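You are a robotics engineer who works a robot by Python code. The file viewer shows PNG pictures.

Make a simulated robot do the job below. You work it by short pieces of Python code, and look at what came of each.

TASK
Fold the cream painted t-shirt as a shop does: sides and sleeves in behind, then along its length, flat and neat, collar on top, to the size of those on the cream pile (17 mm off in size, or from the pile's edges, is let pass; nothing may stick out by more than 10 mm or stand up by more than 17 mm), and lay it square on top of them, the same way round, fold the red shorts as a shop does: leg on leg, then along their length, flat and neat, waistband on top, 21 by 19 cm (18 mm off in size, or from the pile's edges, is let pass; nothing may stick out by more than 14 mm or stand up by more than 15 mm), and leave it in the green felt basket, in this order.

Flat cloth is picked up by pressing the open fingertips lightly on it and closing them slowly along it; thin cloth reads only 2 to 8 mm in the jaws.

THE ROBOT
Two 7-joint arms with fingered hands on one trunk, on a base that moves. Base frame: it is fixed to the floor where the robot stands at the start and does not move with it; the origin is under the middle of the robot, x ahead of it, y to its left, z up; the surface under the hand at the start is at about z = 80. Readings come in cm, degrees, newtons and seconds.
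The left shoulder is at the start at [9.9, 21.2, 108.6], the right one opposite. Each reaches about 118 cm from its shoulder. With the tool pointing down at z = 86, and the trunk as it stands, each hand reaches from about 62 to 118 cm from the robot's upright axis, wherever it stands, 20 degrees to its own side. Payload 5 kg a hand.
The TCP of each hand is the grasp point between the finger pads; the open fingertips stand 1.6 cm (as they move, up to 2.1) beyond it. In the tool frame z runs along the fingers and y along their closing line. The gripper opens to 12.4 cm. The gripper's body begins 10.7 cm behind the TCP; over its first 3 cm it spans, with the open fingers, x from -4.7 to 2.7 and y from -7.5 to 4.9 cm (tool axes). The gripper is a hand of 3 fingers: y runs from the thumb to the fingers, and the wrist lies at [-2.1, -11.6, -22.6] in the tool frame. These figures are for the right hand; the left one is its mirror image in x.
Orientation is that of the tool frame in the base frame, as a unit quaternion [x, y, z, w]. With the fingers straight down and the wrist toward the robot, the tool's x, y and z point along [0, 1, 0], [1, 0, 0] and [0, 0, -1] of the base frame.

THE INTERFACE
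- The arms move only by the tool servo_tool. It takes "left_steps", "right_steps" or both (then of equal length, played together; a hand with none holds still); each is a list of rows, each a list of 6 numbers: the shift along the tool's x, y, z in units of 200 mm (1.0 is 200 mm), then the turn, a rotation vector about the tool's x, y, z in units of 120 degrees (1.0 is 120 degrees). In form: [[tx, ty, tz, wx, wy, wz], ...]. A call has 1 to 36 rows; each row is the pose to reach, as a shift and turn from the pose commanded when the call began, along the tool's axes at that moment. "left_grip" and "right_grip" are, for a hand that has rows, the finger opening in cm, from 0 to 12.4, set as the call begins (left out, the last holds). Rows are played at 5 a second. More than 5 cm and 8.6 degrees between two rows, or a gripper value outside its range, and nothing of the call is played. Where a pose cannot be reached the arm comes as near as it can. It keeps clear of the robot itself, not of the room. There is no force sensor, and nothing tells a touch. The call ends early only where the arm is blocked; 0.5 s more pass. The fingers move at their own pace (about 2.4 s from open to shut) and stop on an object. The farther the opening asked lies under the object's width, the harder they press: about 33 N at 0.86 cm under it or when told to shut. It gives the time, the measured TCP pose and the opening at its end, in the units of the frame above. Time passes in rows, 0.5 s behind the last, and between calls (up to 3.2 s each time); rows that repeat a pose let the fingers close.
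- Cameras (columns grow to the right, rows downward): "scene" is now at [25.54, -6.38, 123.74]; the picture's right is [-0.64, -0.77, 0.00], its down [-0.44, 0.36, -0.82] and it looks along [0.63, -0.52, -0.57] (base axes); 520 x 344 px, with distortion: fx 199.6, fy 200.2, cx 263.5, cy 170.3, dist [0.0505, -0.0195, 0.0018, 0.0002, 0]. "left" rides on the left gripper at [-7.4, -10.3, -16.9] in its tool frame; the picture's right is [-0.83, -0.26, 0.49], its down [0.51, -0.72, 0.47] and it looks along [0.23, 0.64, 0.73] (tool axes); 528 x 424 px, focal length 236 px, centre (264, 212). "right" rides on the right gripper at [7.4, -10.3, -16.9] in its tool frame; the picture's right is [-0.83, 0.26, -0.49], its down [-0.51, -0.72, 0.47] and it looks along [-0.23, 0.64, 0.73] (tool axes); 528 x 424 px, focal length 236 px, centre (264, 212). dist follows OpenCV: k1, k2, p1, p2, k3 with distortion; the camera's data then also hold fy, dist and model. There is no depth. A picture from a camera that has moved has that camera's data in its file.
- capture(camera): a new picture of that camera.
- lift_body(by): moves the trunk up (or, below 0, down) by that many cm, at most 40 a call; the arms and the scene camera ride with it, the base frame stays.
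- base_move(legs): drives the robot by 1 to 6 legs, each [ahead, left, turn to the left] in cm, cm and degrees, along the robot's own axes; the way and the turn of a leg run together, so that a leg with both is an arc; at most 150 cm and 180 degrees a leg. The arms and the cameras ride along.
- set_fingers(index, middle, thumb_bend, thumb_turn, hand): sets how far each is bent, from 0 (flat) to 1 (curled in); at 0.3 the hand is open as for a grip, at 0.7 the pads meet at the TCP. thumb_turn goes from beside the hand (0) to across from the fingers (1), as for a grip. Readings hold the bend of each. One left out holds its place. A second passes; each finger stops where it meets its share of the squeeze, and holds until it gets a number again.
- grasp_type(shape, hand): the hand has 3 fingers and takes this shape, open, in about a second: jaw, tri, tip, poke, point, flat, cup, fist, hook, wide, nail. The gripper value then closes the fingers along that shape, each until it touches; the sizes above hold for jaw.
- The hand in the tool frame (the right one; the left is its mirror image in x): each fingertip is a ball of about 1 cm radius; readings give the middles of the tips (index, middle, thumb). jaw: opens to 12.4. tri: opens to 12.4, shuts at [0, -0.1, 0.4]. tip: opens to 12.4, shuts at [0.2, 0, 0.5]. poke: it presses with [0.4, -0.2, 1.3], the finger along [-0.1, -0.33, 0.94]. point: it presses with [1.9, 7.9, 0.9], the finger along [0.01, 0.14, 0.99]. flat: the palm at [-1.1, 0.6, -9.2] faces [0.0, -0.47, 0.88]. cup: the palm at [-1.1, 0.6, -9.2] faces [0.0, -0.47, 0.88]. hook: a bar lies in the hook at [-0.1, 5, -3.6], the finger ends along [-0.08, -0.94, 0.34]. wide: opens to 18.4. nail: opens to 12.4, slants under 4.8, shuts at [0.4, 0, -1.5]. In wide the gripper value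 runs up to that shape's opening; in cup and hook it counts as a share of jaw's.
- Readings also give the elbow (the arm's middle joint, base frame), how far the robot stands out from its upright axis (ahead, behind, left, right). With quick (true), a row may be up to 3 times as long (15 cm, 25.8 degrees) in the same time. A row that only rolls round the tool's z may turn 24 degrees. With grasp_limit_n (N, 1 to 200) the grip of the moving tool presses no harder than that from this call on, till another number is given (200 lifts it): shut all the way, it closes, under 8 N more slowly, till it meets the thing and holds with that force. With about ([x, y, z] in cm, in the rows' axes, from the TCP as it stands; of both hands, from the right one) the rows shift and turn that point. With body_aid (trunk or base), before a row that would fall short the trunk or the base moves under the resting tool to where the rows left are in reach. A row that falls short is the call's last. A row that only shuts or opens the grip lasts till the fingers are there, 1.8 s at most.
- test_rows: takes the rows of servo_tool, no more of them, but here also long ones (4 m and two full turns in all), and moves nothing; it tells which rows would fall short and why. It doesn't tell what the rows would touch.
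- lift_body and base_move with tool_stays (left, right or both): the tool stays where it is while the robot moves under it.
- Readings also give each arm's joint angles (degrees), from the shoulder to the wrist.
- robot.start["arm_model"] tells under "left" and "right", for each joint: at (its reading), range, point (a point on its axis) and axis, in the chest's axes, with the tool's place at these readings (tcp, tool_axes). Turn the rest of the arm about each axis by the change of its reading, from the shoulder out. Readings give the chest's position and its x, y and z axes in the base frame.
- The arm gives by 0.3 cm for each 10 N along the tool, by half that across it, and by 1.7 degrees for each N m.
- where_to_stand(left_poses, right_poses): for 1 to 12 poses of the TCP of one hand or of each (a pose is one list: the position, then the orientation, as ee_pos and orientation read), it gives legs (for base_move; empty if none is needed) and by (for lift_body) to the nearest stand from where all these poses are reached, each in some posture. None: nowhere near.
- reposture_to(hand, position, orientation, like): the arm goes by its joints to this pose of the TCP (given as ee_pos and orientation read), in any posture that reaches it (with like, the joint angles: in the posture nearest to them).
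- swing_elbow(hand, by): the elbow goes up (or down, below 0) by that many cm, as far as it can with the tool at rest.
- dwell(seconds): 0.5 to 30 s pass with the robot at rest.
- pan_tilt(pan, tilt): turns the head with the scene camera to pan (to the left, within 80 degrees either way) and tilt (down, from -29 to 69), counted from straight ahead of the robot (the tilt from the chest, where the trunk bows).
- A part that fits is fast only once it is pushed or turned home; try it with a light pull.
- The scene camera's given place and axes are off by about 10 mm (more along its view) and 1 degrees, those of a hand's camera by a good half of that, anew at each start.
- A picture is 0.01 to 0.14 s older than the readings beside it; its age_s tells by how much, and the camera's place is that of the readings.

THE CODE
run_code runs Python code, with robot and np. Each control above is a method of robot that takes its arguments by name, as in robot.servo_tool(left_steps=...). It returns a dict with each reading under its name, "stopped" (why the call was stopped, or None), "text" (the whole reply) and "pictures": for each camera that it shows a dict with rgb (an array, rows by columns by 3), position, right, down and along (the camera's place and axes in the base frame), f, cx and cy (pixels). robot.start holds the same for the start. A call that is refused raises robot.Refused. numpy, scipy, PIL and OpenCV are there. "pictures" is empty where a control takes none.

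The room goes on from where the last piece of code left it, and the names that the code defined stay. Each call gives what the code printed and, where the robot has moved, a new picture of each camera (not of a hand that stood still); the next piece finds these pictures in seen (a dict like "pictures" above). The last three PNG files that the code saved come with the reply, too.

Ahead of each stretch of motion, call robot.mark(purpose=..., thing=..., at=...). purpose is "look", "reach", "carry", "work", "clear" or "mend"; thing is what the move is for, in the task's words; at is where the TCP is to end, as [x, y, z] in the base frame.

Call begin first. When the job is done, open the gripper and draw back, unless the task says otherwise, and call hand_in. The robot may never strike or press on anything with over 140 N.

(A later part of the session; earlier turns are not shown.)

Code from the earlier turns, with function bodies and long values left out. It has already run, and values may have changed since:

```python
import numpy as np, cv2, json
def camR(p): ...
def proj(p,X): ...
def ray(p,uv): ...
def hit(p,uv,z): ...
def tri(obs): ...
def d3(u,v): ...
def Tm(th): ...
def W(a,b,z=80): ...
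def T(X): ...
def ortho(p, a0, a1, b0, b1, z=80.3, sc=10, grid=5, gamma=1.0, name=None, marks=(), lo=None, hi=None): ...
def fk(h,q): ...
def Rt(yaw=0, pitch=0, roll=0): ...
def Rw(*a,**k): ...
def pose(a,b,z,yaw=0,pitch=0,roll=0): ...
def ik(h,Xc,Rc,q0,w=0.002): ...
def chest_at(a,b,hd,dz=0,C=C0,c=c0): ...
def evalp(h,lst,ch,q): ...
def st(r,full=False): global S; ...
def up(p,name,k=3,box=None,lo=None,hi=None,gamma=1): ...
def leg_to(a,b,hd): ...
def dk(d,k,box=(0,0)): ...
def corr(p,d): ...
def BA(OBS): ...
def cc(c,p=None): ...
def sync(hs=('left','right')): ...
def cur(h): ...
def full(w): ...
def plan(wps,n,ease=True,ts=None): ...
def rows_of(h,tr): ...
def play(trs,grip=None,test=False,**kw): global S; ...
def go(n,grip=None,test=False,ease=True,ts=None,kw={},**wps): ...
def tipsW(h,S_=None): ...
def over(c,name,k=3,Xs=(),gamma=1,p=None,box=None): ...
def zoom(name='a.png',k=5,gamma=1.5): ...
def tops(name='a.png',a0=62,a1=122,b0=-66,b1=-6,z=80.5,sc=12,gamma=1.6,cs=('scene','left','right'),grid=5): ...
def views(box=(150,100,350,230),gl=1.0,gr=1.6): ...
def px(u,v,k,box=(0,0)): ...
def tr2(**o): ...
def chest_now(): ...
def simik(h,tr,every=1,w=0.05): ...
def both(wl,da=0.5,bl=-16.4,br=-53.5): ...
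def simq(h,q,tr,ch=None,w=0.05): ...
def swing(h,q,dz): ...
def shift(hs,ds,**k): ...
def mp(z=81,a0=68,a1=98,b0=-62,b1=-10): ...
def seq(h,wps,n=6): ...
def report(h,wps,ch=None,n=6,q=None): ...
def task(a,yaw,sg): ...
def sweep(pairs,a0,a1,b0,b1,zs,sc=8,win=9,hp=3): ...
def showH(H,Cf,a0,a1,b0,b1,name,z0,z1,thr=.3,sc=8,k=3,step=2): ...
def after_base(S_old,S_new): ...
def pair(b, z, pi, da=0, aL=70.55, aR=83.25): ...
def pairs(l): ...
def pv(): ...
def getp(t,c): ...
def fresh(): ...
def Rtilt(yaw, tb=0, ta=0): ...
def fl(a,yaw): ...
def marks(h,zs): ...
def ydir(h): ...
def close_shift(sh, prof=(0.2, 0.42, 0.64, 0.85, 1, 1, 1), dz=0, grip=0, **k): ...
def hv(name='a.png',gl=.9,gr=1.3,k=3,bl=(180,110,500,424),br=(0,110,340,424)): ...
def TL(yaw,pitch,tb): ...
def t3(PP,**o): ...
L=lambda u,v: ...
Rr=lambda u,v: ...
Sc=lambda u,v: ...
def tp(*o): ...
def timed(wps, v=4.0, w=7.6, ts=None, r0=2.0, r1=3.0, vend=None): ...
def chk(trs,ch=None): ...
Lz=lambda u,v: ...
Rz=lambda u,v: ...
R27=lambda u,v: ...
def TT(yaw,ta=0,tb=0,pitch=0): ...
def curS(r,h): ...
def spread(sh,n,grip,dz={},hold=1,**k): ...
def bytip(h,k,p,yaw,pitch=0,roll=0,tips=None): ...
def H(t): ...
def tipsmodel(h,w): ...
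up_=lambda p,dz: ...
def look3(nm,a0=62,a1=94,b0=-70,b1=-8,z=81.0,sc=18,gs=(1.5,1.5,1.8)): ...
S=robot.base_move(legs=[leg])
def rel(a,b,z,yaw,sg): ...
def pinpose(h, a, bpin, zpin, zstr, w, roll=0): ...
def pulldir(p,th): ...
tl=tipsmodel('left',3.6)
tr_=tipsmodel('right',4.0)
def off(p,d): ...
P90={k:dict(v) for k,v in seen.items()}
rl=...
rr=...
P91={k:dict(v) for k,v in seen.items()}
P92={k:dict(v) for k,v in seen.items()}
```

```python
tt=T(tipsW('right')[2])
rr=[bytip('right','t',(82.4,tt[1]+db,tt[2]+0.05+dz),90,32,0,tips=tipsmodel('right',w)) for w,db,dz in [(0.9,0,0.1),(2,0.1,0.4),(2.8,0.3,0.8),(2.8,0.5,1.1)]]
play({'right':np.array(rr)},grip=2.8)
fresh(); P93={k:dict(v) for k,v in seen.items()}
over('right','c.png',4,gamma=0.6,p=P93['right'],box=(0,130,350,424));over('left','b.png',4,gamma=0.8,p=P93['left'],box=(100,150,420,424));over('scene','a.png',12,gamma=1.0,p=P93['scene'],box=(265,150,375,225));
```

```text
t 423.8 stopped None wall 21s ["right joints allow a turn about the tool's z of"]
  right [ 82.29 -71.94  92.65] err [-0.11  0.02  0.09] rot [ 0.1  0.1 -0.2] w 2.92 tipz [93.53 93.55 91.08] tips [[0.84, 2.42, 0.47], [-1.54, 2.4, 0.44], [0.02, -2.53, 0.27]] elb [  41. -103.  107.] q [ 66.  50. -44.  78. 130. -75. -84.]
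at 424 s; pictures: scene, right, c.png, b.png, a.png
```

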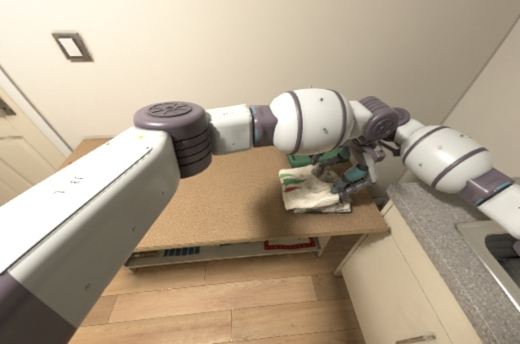

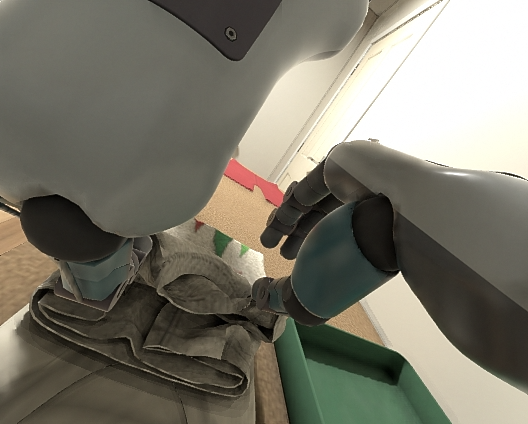

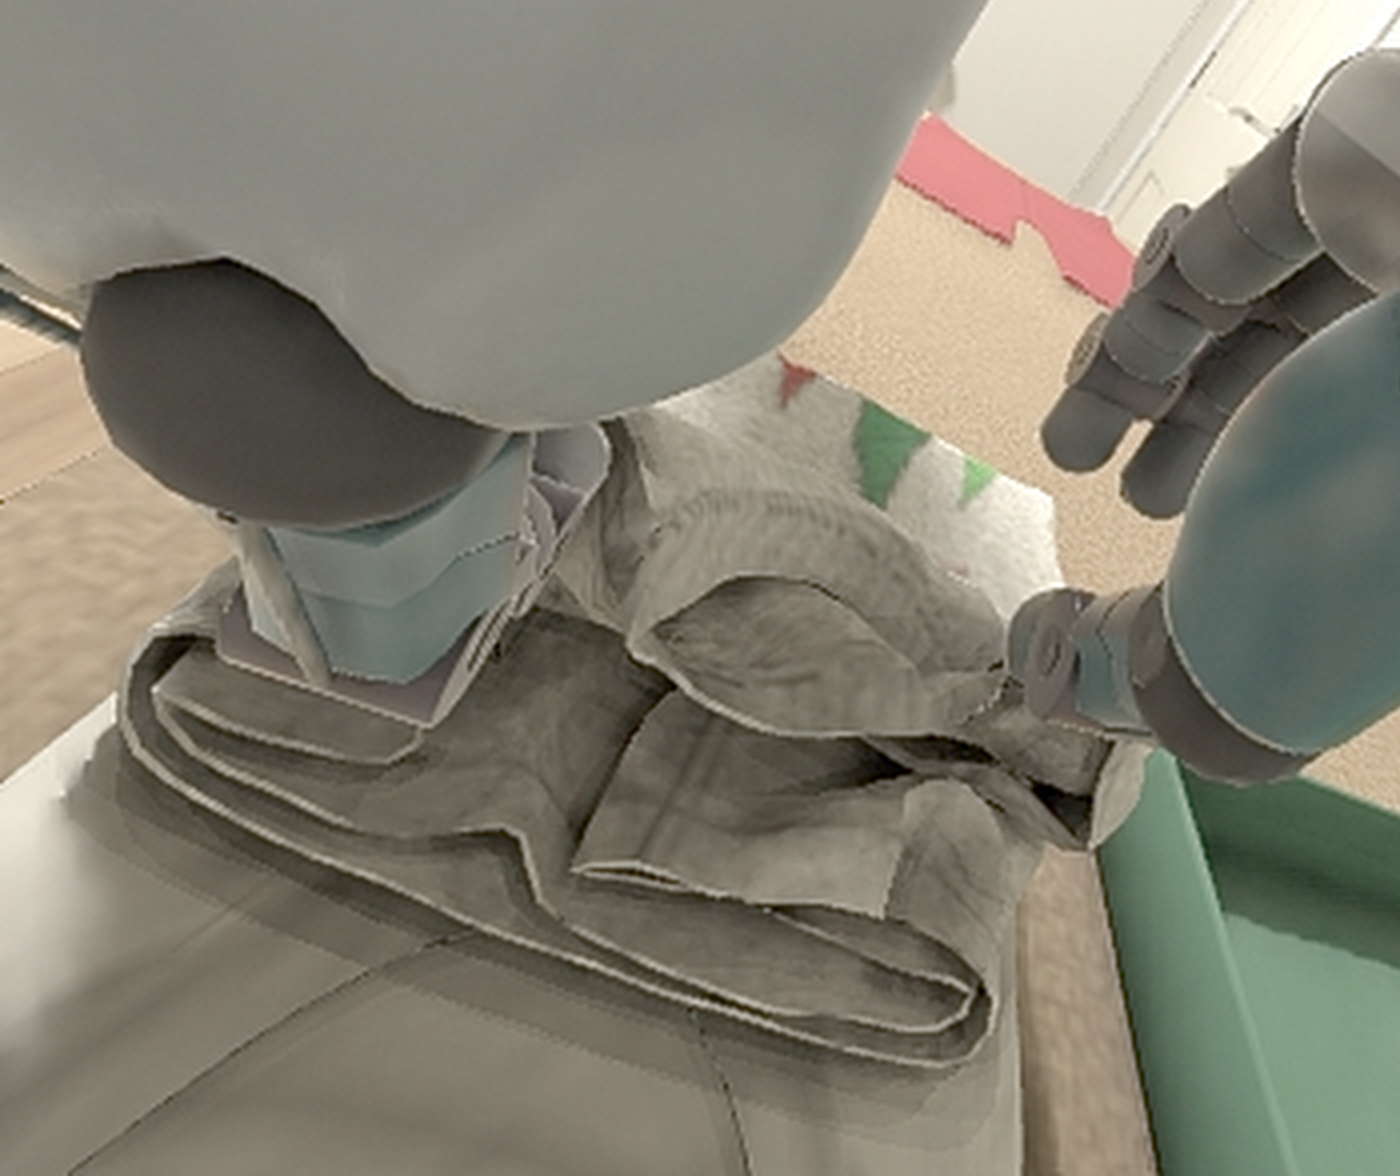

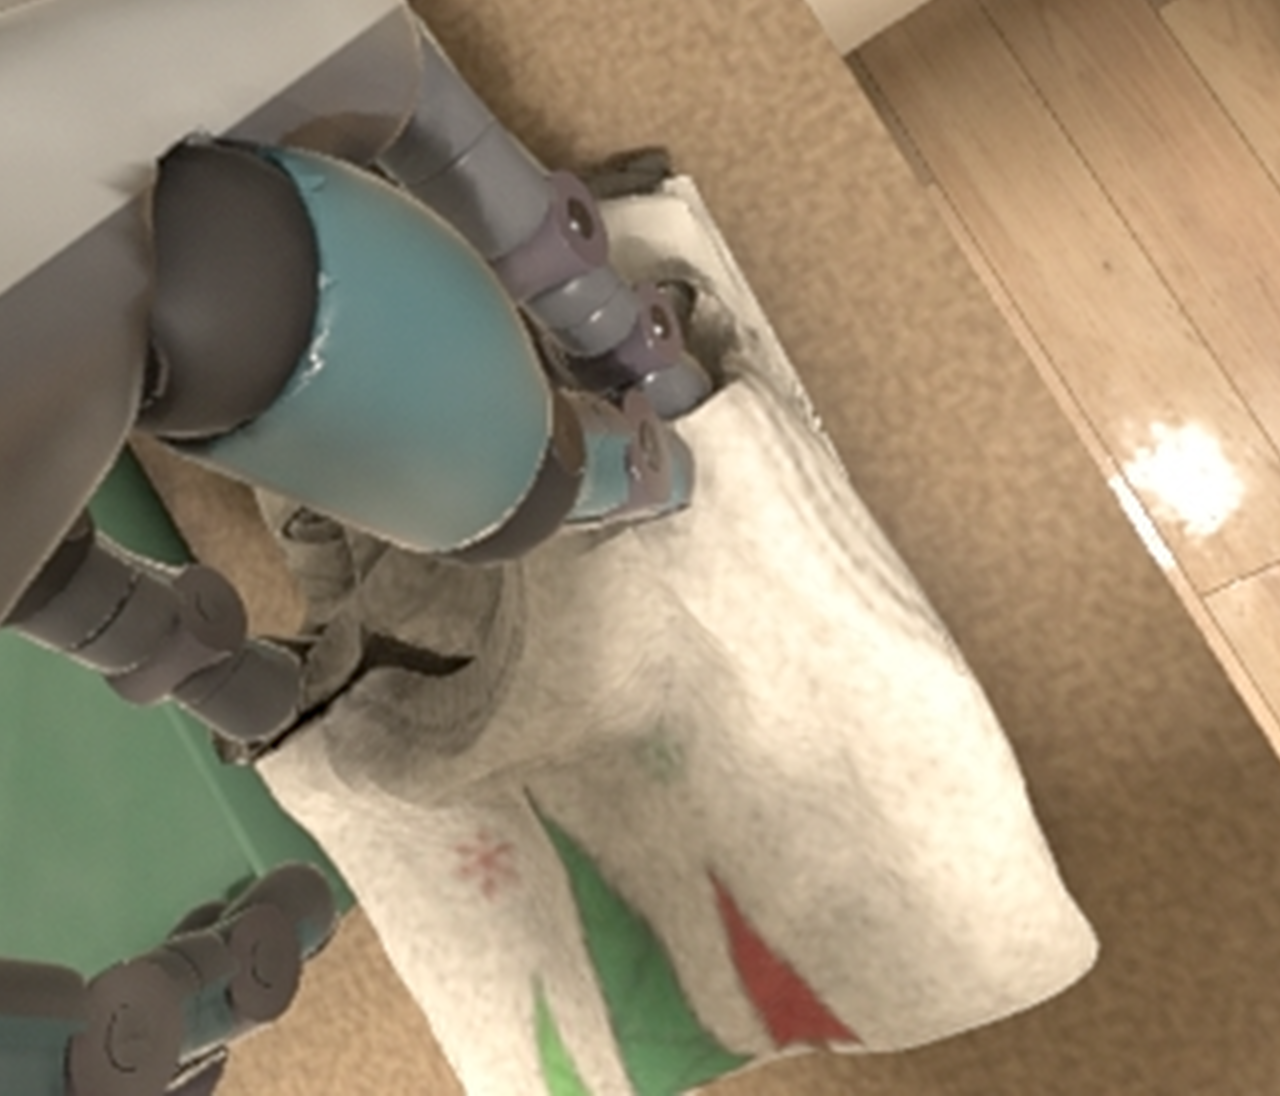

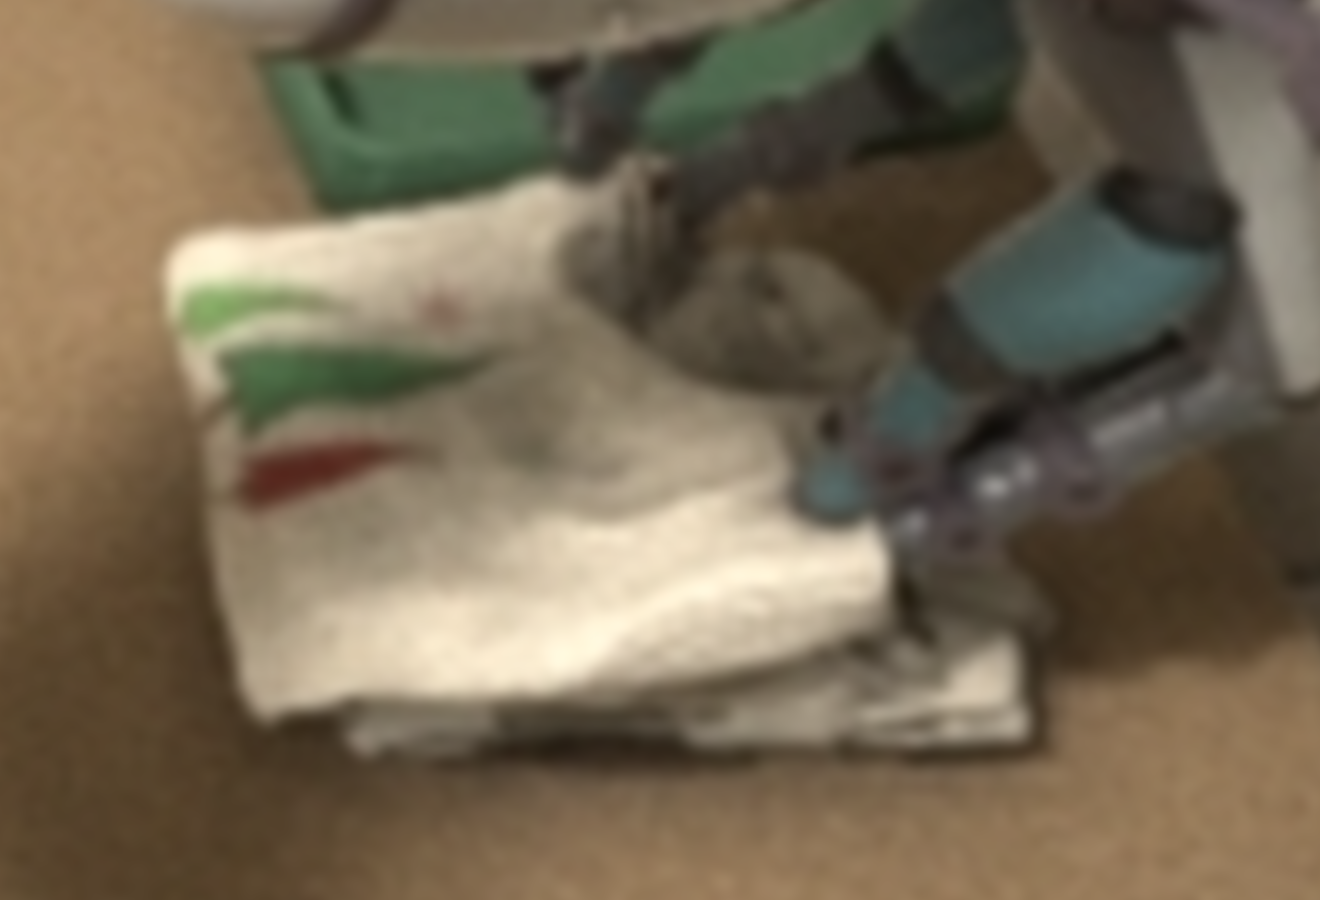

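```python
print([T(x).round(2) for x in tipsW('right')])
over('right','c.png',10,gamma=0.6,p=P93['right'],box=(190,255,310,360),Xs=list(tipsW('right')));over('left','b.png',10,gamma=0.7,p=P93['left'],box=(135,265,255,370),Xs=list(tipsW('right')));
print(tp((P93,'left',px(220,755,4,(100,150))),(P93,'right',px(1090,848,4,(0,130)))))
```

```text
[array([ 81.44, -69.64,  93.53]), array([ 83.82, -69.67,  93.55]), array([ 82.28, -73.95,  91.08])]
([87.45, -72.86, 86.51], [[7.4, -6.5], [9.5, -3.8]])
at 424 s; pictures: c.png, b.png
```

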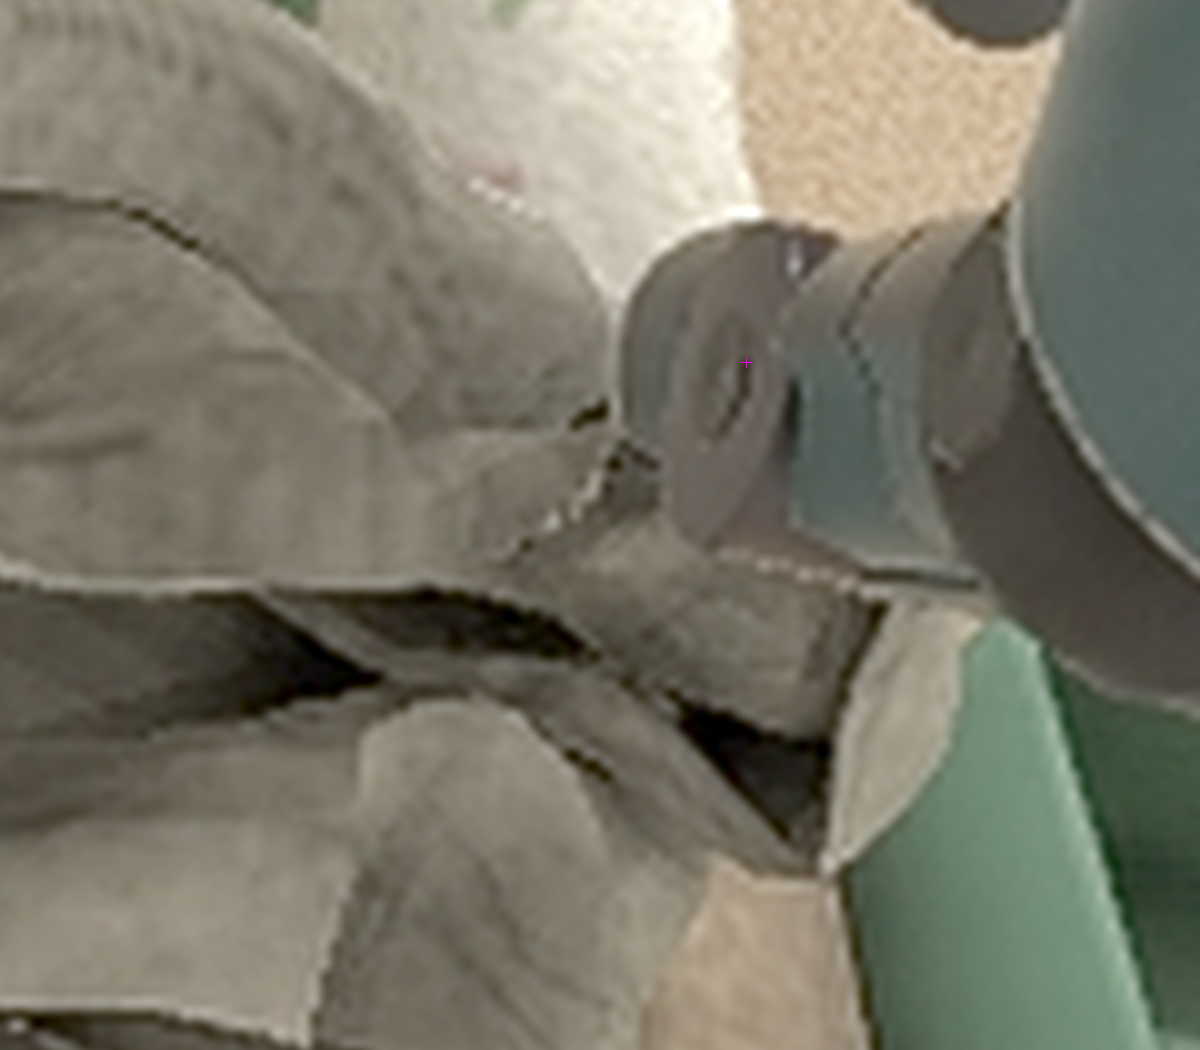

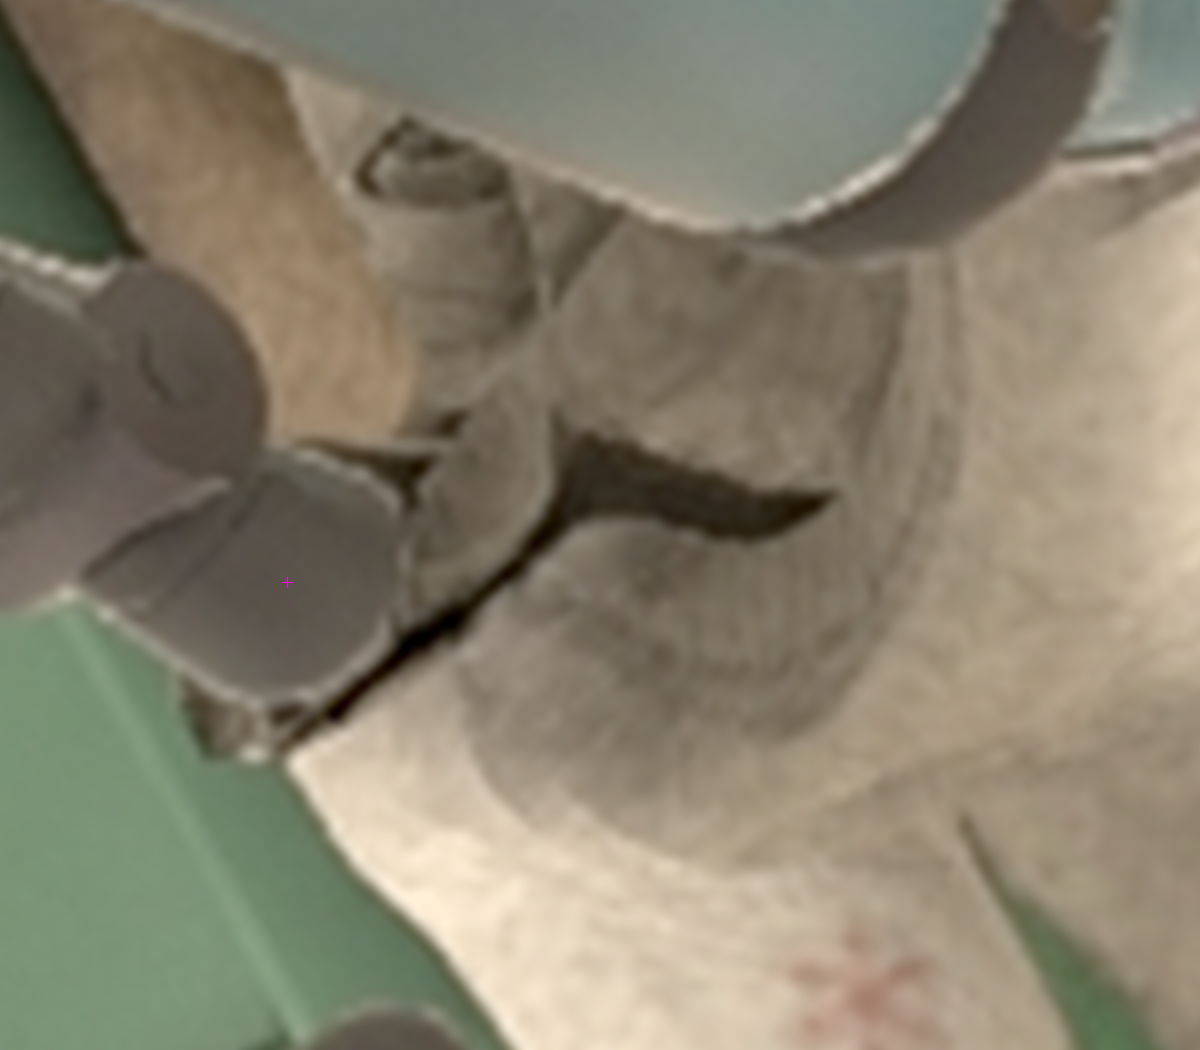

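```python
Lb=(135,265);Rb=(190,255)
for nm,l,r in [('tip',(415,620),(620,425)),('flap corner',(300,443),(828,870)),('neck',(550,480),(400,430)),('corner',(205,755),(985,620)),('red star',(865,990),(495,175))]:
    print(nm,tp((P93,'left',px(*l,10,Lb)),(P93,'right',px(*r,10,Rb))))
Hh,Cf=sweep([cc('left',P93['left']),cc('right',P93['right'])],76,90,-80,-64,np.arange(84,92,0.1),sc=16,win=13,hp=4)
showH(Hh,Cf,76,90,-80,-64,'c.png',84,91,thr=.35,sc=16,k=4,step=1)
```

```text
tip ([82.36, -72.93, 89.39], [[1.8, -1.5], [2.3, -0.6]])
flap corner ([85.13, -75.08, 87.54], [[-2.2, 1.6], [-3.1, 0.8]])
neck ([80.55, -73.51, 88.82], [[2.0, -1.8], [2.9, -0.8]])
corner ([86.53, -72.62, 88.82], [[-0.5, 0.4], [-0.6, 0.2]])
red star ([81.81, -66.76, 86.82], [[-0.9, 1.0], [-1.1, 0.3]])
at 424 s; pictures: c.png
```

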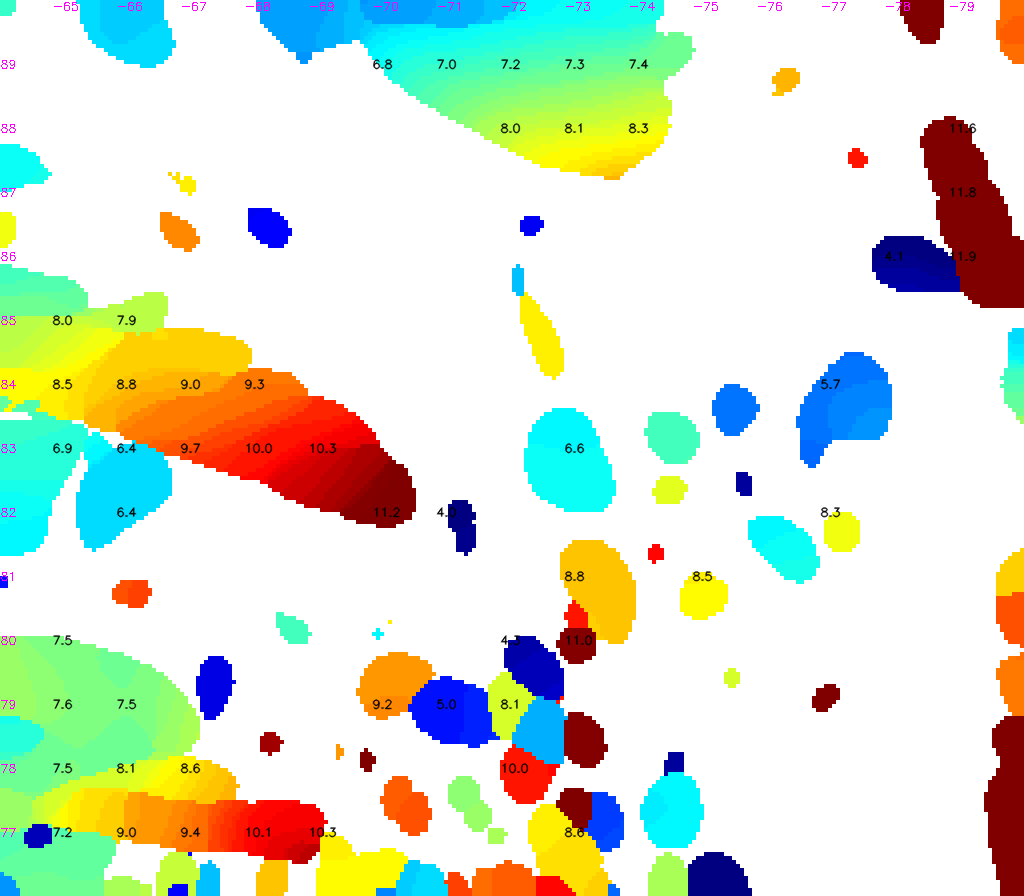

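```python
t36=tipsmodel('right',3.6)
p1=bytip('right','t',(83.2,-75.5,90.4),90,23,0,tips=t36); p2=bytip('right','t',(83.4,-75.5,88.05),90,14,0,tips=t36)
c=cur('left'); l2=(70.54,-74.9,91.0,-90,-18,0)
trs=timed({'right':[p1,p2],'left':[tuple((c+np.array(l2))/2),l2]},v=1.2,w=4,vend=0.6)
chk(trs); play(trs,grip={'right':3.6})
fresh(); over('right','c.png',4,gamma=0.6,p=seen['right'],box=(0,130,350,424));over('left','b.png',4,gamma=0.8,p=seen['left'],box=(100,150,420,424));
print([T(x).round(2) for x in tipsW('right')])
```

```text
right 8 rows; maxstep 3.0 |q6|min 74.0 err 0.0 marg 35.0 end [ 72.  50. -52.  81. 114. -74. -76.] elb [  43. -103.  109.]
left 8 rows; maxstep 2.0 |q6|min 71.0 err 0.0 marg 17.0 end [ 98.   2. -88.  84.  78. -71.  -8.] elb [ 63. -28. 117.]
t 425.8 stopped None wall 22s ["left joints allow a turn about the tool's z of", "right joints allow a turn about the tool's z of"]
  right [ 83.38 -72.8   89.12] err [-0.02  0.02  0.04] rot [-0.2  0.2 -0.2] w 3.61 tipz [89.32 89.28 88.08] tips [[0.87, 2.8, 0.5], [-1.52, 2.83, 0.55], [0.03, -2.86, 0.35]] elb [  43. -103.  109.] q [ 72.  51. -52.  80. 115. -74. -76.]
  left [ 70.64 -74.94  91.09] err [ 0.1  -0.04  0.09] rot [ 0.1 -0.1  0.1] w 0.03 tipz [90.37 90.62 91.01] tips [[-1.09, 0.66, 0.54], [1.56, 0.25, 0.41], [-0.14, -0.89, 0.38]] elb [ 63. -28. 117.] q [ 98.   2. -88.  84.  79. -71.  -8.]
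[array([ 82.49, -69.97,  89.32]), array([ 84.88, -69.92,  89.28]), array([ 83.36, -75.49,  88.08])]
at 426 s; pictures: scene, right, left, c.png, b.png
```

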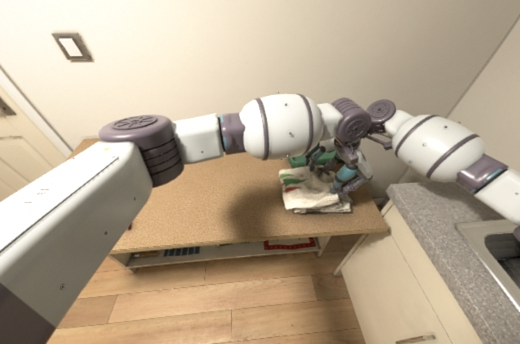

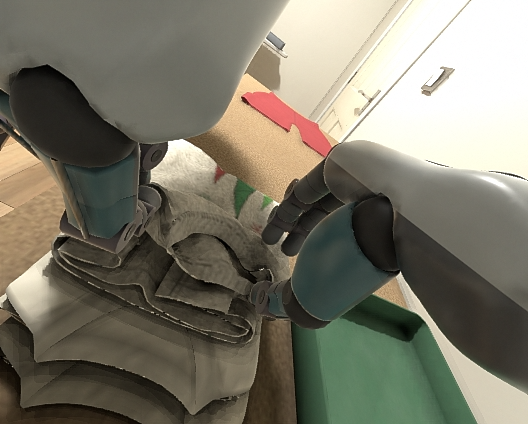

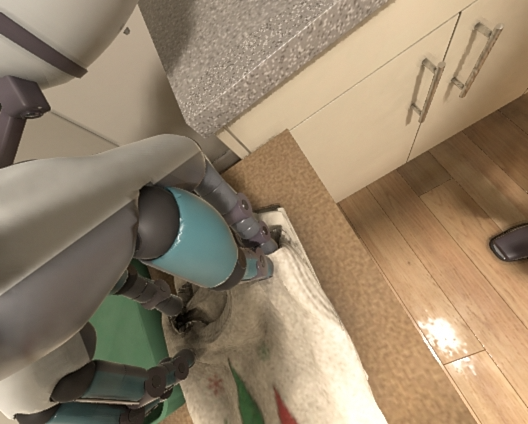

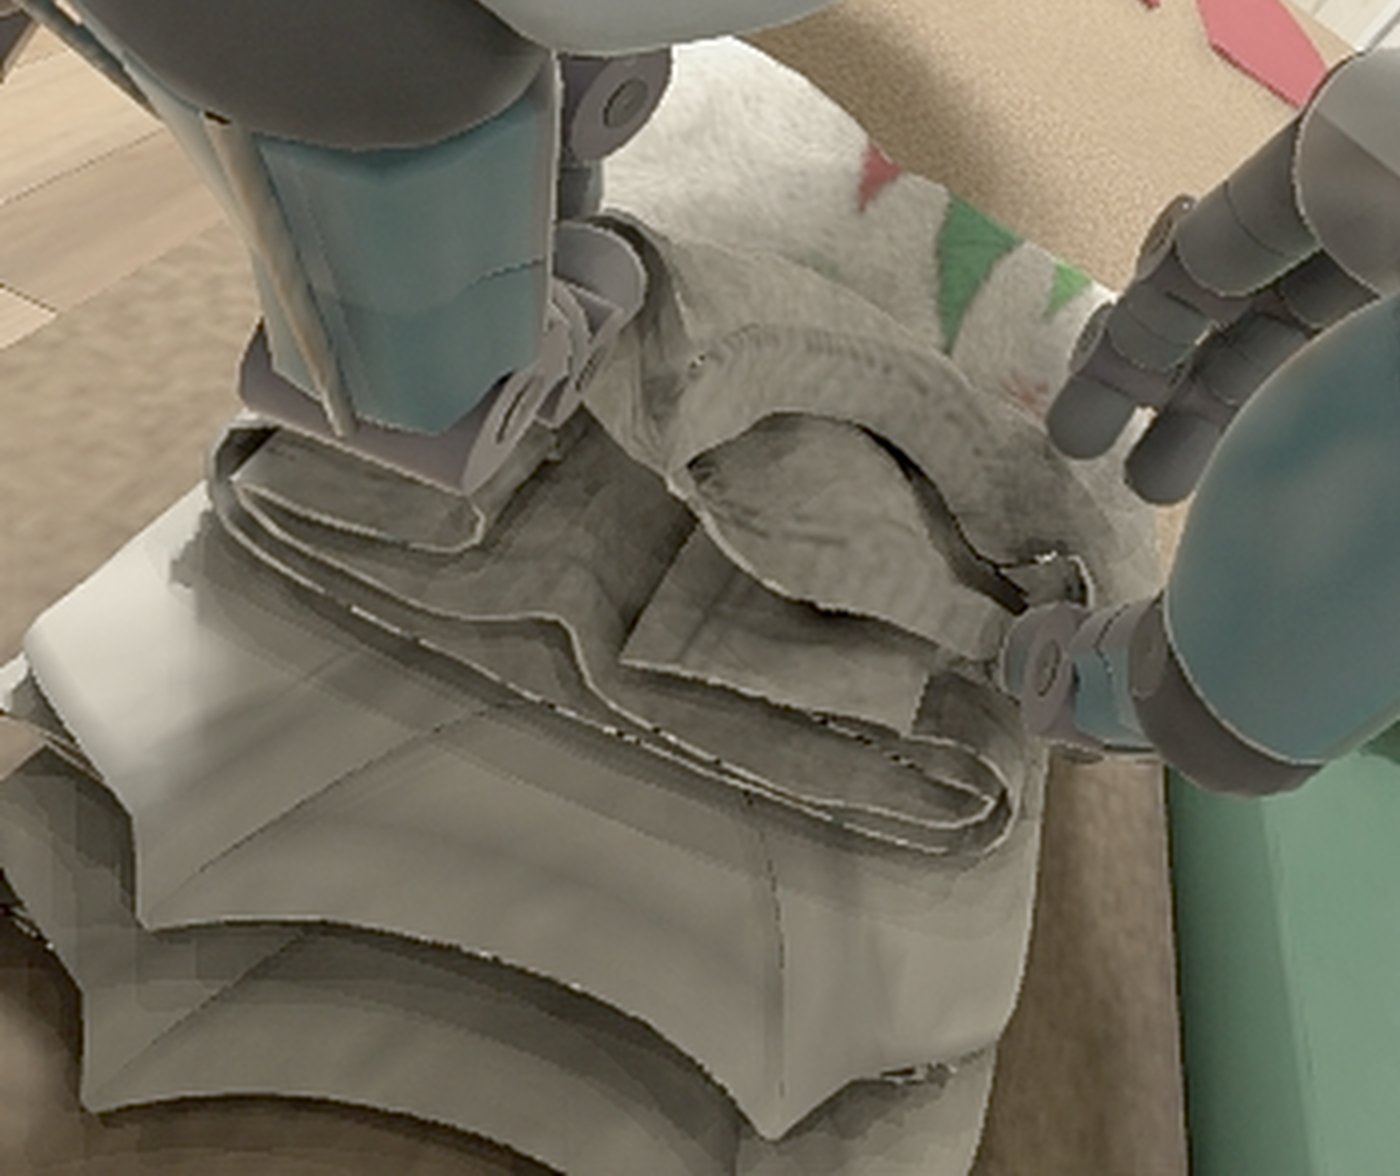

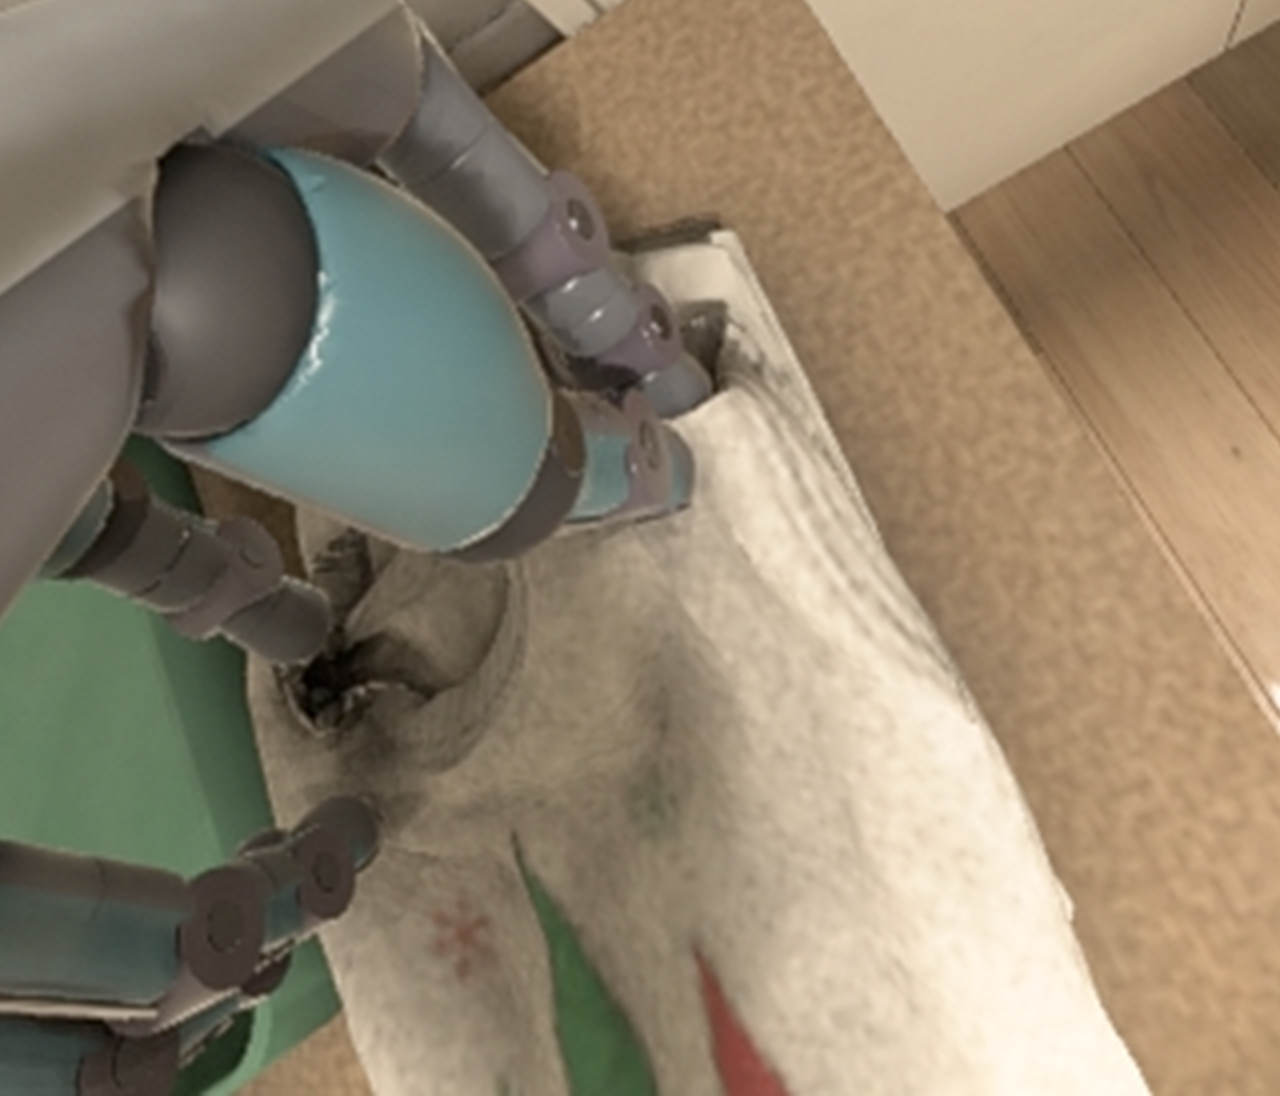

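```python
rr=[bytip('right','t',(83.4,-75.5,87.85),90,9,0,tips=t36),bytip('right','t',(83.4,-75.5,87.7),90,4,0,tips=t36)]
play({'right':np.array(rr)})
rr=[bytip('right','t',(83.4,-75.5+1.5*f,87.7+0.15*f),90,4,0,tips=tipsmodel('right',max(0,3.6-1.05*(i+1)))) for i,f in enumerate([.28,.56,.84,1,1,1,1])]
play({'right':np.array(rr)},grip=0)
trs=timed({'left':[(70.5,-74.3,93.0,-90,-12,0)],'right':[(83.9,-72.8,92.5,90,6,0)]},v=1.2)
play(trs)
fresh(); P94={k:dict(v) for k,v in seen.items()}
over('right','c.png',4,gamma=0.6,p=seen['right'],box=(0,130,350,424));over('left','b.png',4,gamma=0.8,p=seen['left'],box=(100,150,420,424));
```

```text
t 426.7 stopped None wall 11s ["right joints allow a turn about the tool's z of"]
  right [ 83.26 -72.73  88.26] err [-0.14 -0.05  0.01] rot [-0.  -0.1 -0.2] w 3.61 tipz [87.95 87.91 87.71] tips [[0.87, 2.8, 0.5], [-1.52, 2.83, 0.55], [0.03, -2.86, 0.35]] elb [  44. -103.  111.] q [ 76.  50. -57.  84. 105. -74. -69.]
t 428.6 stopped None wall 22s ["right joints allow a turn about the tool's z of"]
  right [ 83.3  -72.96  88.32] err [-0.1   0.02  0.05] rot [ 0.1 -0.  -0.2] w 0.0 tipz [87.82 87.82 87.84] tips [[0.85, 0.4, 0.53], [-1.65, 0.37, 0.53], [-0.04, -1.05, 0.41]] elb [  45. -103.  111.] q [ 76.  50. -56.  84. 105. -74. -69.]
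t 430.7 stopped None wall 32s ["left joints allow a turn about the tool's z of", "right joints allow a turn about the tool's z of"]
  left [ 70.63 -74.31  93.06] err [ 0.13 -0.01  0.06] rot [0.3 0.  0.2] w 0.03 tipz [92.39 92.61 92.88] tips [[-1.09, 0.66, 0.54], [1.56, 0.25, 0.41], [-0.14, -0.89, 0.38]] elb [ 63. -25. 116.] q [ 98.   5. -86.  88.  79. -68.  -9.]
  right [ 83.86 -72.69  92.56] err [-0.04  0.11  0.06] rot [ 0.2  0.4 -0.1] w 0.0 tipz [92.1  92.29 92.09] tips [[1.05, 0.38, 0.51], [-1.62, -0.12, 0.25], [-0.05, -0.59, 0.41]] elb [  45. -103.  112.] q [ 78.  51. -55.  84. 108. -76. -67.]
at 431 s; pictures: scene, right, left, c.png, b.png
```

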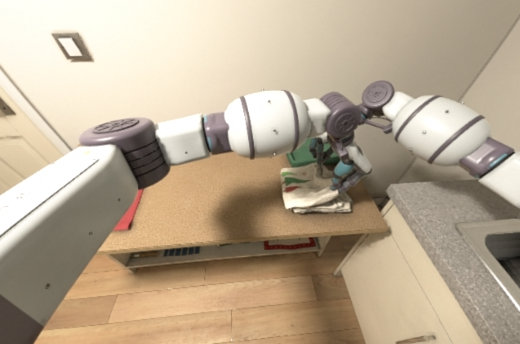

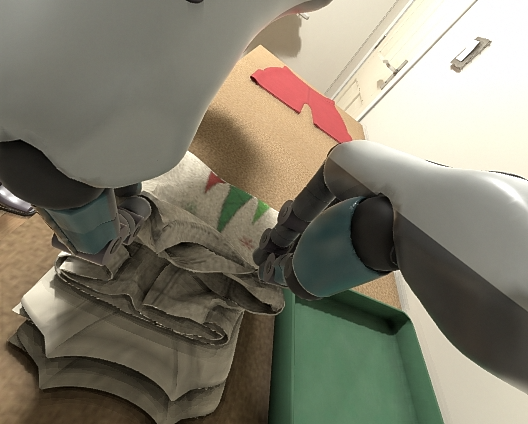

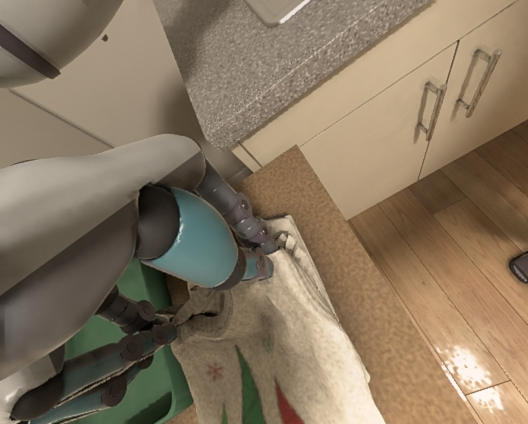

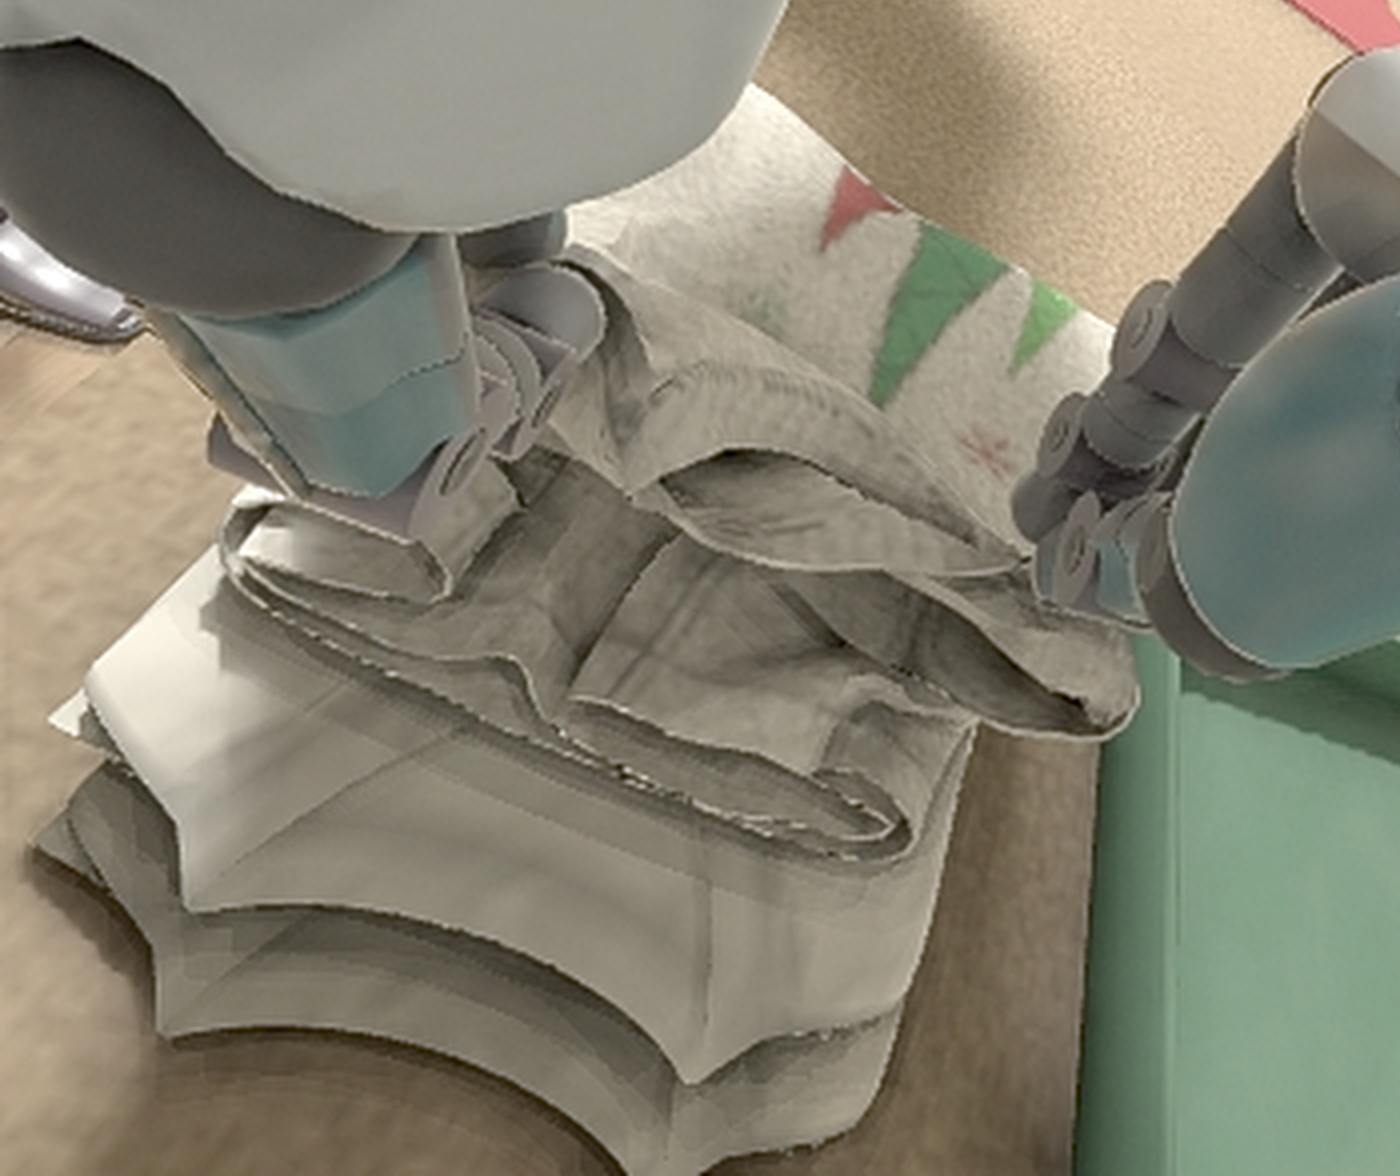

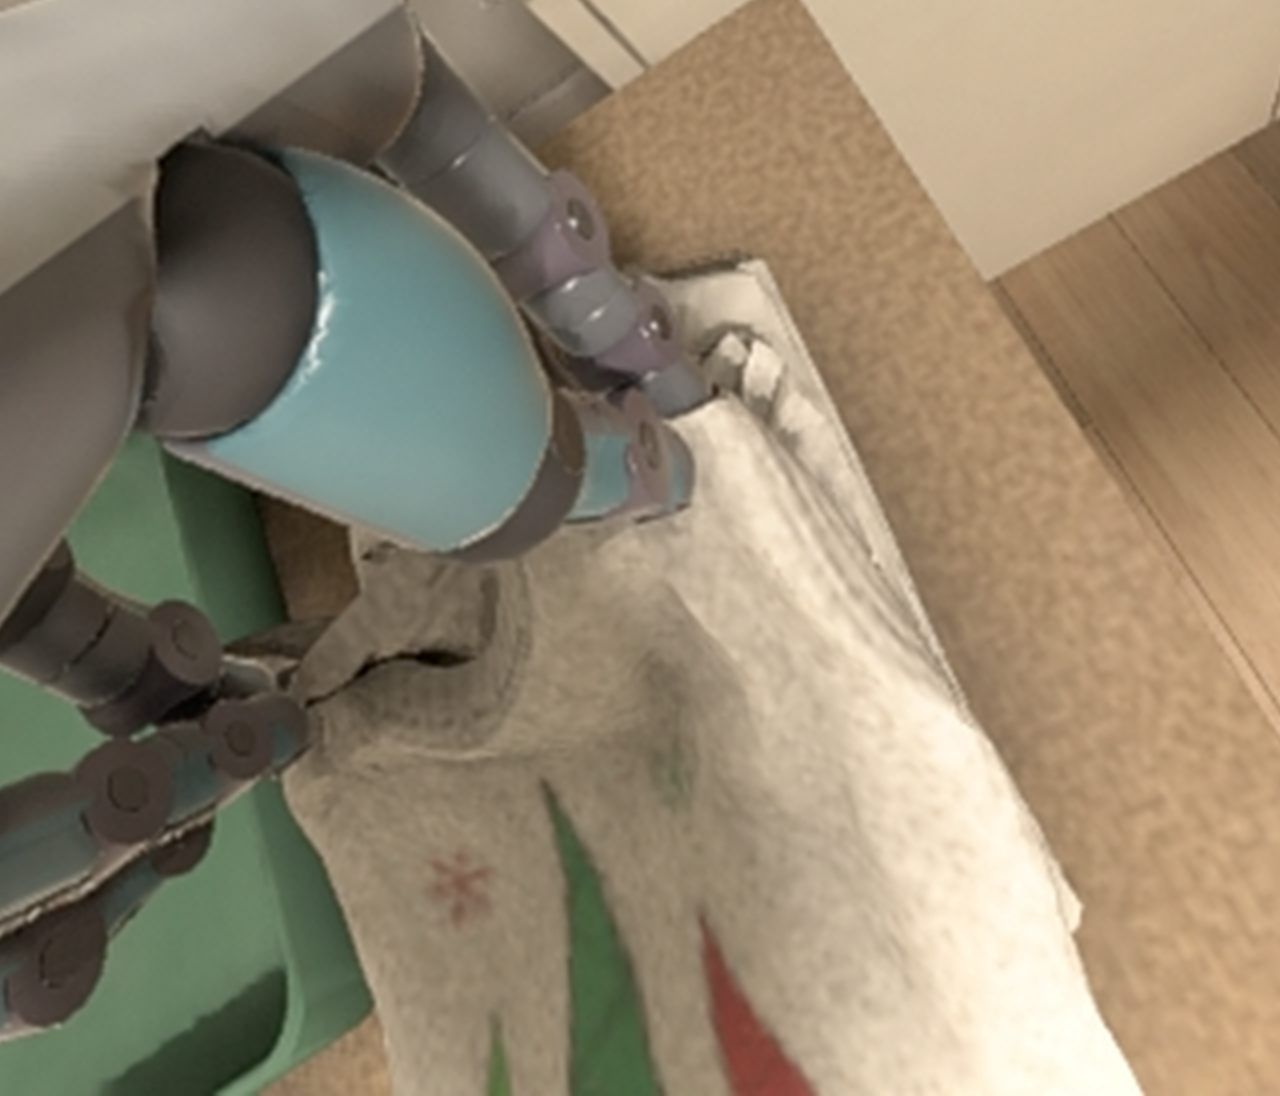

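```python
path=[(-70.5,97.5,.15),(-64,103,.3),(-56,104.5,.45),(-48,101,.6),(-42.3,94.5,.78),(-39.0,87.5,.93),(-38.2,83.6,1)]
def mk(path,pl_end=28,pr_end=-28):
    wl=[(70.5-1.3*min(1,f*3),b-0.6*(1-f),z,-90,-12+(pl_end+12)*f,0) for b,z,f in path]
    wr=[(83.9,b+0.6*(1-f),z,90,6+(pr_end-6)*f,0) for b,z,f in path]
    return wl,wr
wl,wr=mk(path)
trs=timed({'left':wl,'right':wr},v=2.6,w=5,vend=0.8); chk(trs)
o=simq('left',S['left_joint angles'],trs['left'],None); print([np.round(x[0]).tolist() for x in o[::4]])
play(trs,test=True);
```

```text
left 24 rows; maxstep 6.0 |q6|min 48.0 err 0.1 marg 29.0 end [ 60.  52. -59. 103. 120. -48. -75.] elb [ 38.  11. 105.]
right 24 rows; maxstep 4.0 |q6|min 76.0 err 0.0 marg 31.0 end [ 92.  13. -82.  74.  74. -80. -30.] elb [ 61. -75. 112.]
[[98.0, 6.0, -85.0, 90.0, 79.0, -67.0, -8.0], [98.0, 17.0, -79.0, 102.0, 82.0, -65.0, -8.0], [95.0, 31.0, -73.0, 111.0, 89.0, -62.0, -14.0], [87.0, 44.0, -68.0, 115.0, 96.0, -56.0, -28.0], [74.0, 52.0, -64.0, 112.0, 107.0, -49.0, -50.0], [62.0, 53.0, -60.0, 105.0, 118.0, -48.0, -71.0]]
every row is in reach
left fingertips at the last pose, as now bent (base frame): [[47.0, -62.9, 83.4], [49.6, -63.6, 83.4], [48.5, -62.0, 82.9]]
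right fingertips at the last pose, as now bent (base frame): [[60.7, -68.0, 83.1], [63.0, -69.2, 83.4], [61.3, -69.1, 83.6]]
at 431 s; pictures: scene
```

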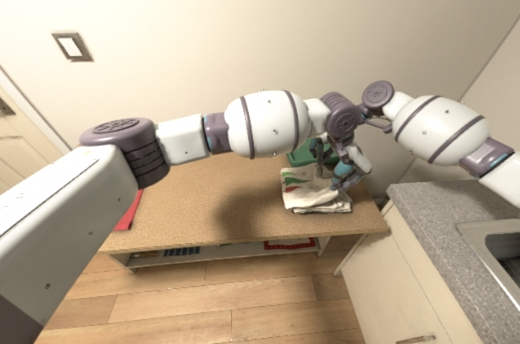

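```python
robot.mark(purpose='mend',thing='cream t-shirt',at=[float(x) for x in W(*wl[-1][:3])])
play(trs)
look3('P95',60,95,-84,-30,z=82,sc=16)
over('right','c.png',4,gamma=0.8,p=P95['right'],box=(0,130,400,424));over('left','b.png',4,gamma=1.0,p=P95['left'],box=(100,130,500,424));
```

```text
t 436.1 stopped None wall 60s ["left joints allow a turn about the tool's z of", "right joints allow a turn about the tool's z of"]
  left [ 69.29 -38.11  83.73] err [0.09 0.09 0.13] rot [ 0.   0.2 -0. ] w 0.03 tipz [83.56 83.49 82.98] tips [[-1.09, 0.66, 0.54], [1.56, 0.25, 0.41], [-0.14, -0.89, 0.38]] elb [ 38.  11. 105.] q [ 60.  52. -59. 103. 120. -48. -75.]
  right [ 83.73 -38.18  83.47] err [-0.17  0.02 -0.13] rot [-0.3  0.1  0.3] w 0.0 tipz [82.84 83.31 83.38] tips [[1.05, 0.38, 0.51], [-1.62, -0.12, 0.25], [-0.05, -0.59, 0.41]] elb [ 61. -75. 112.] q [ 91.  13. -81.  74.  73. -80. -30.]
at 436 s; pictures: scene, right, left, a.png, c.png, b.png
```

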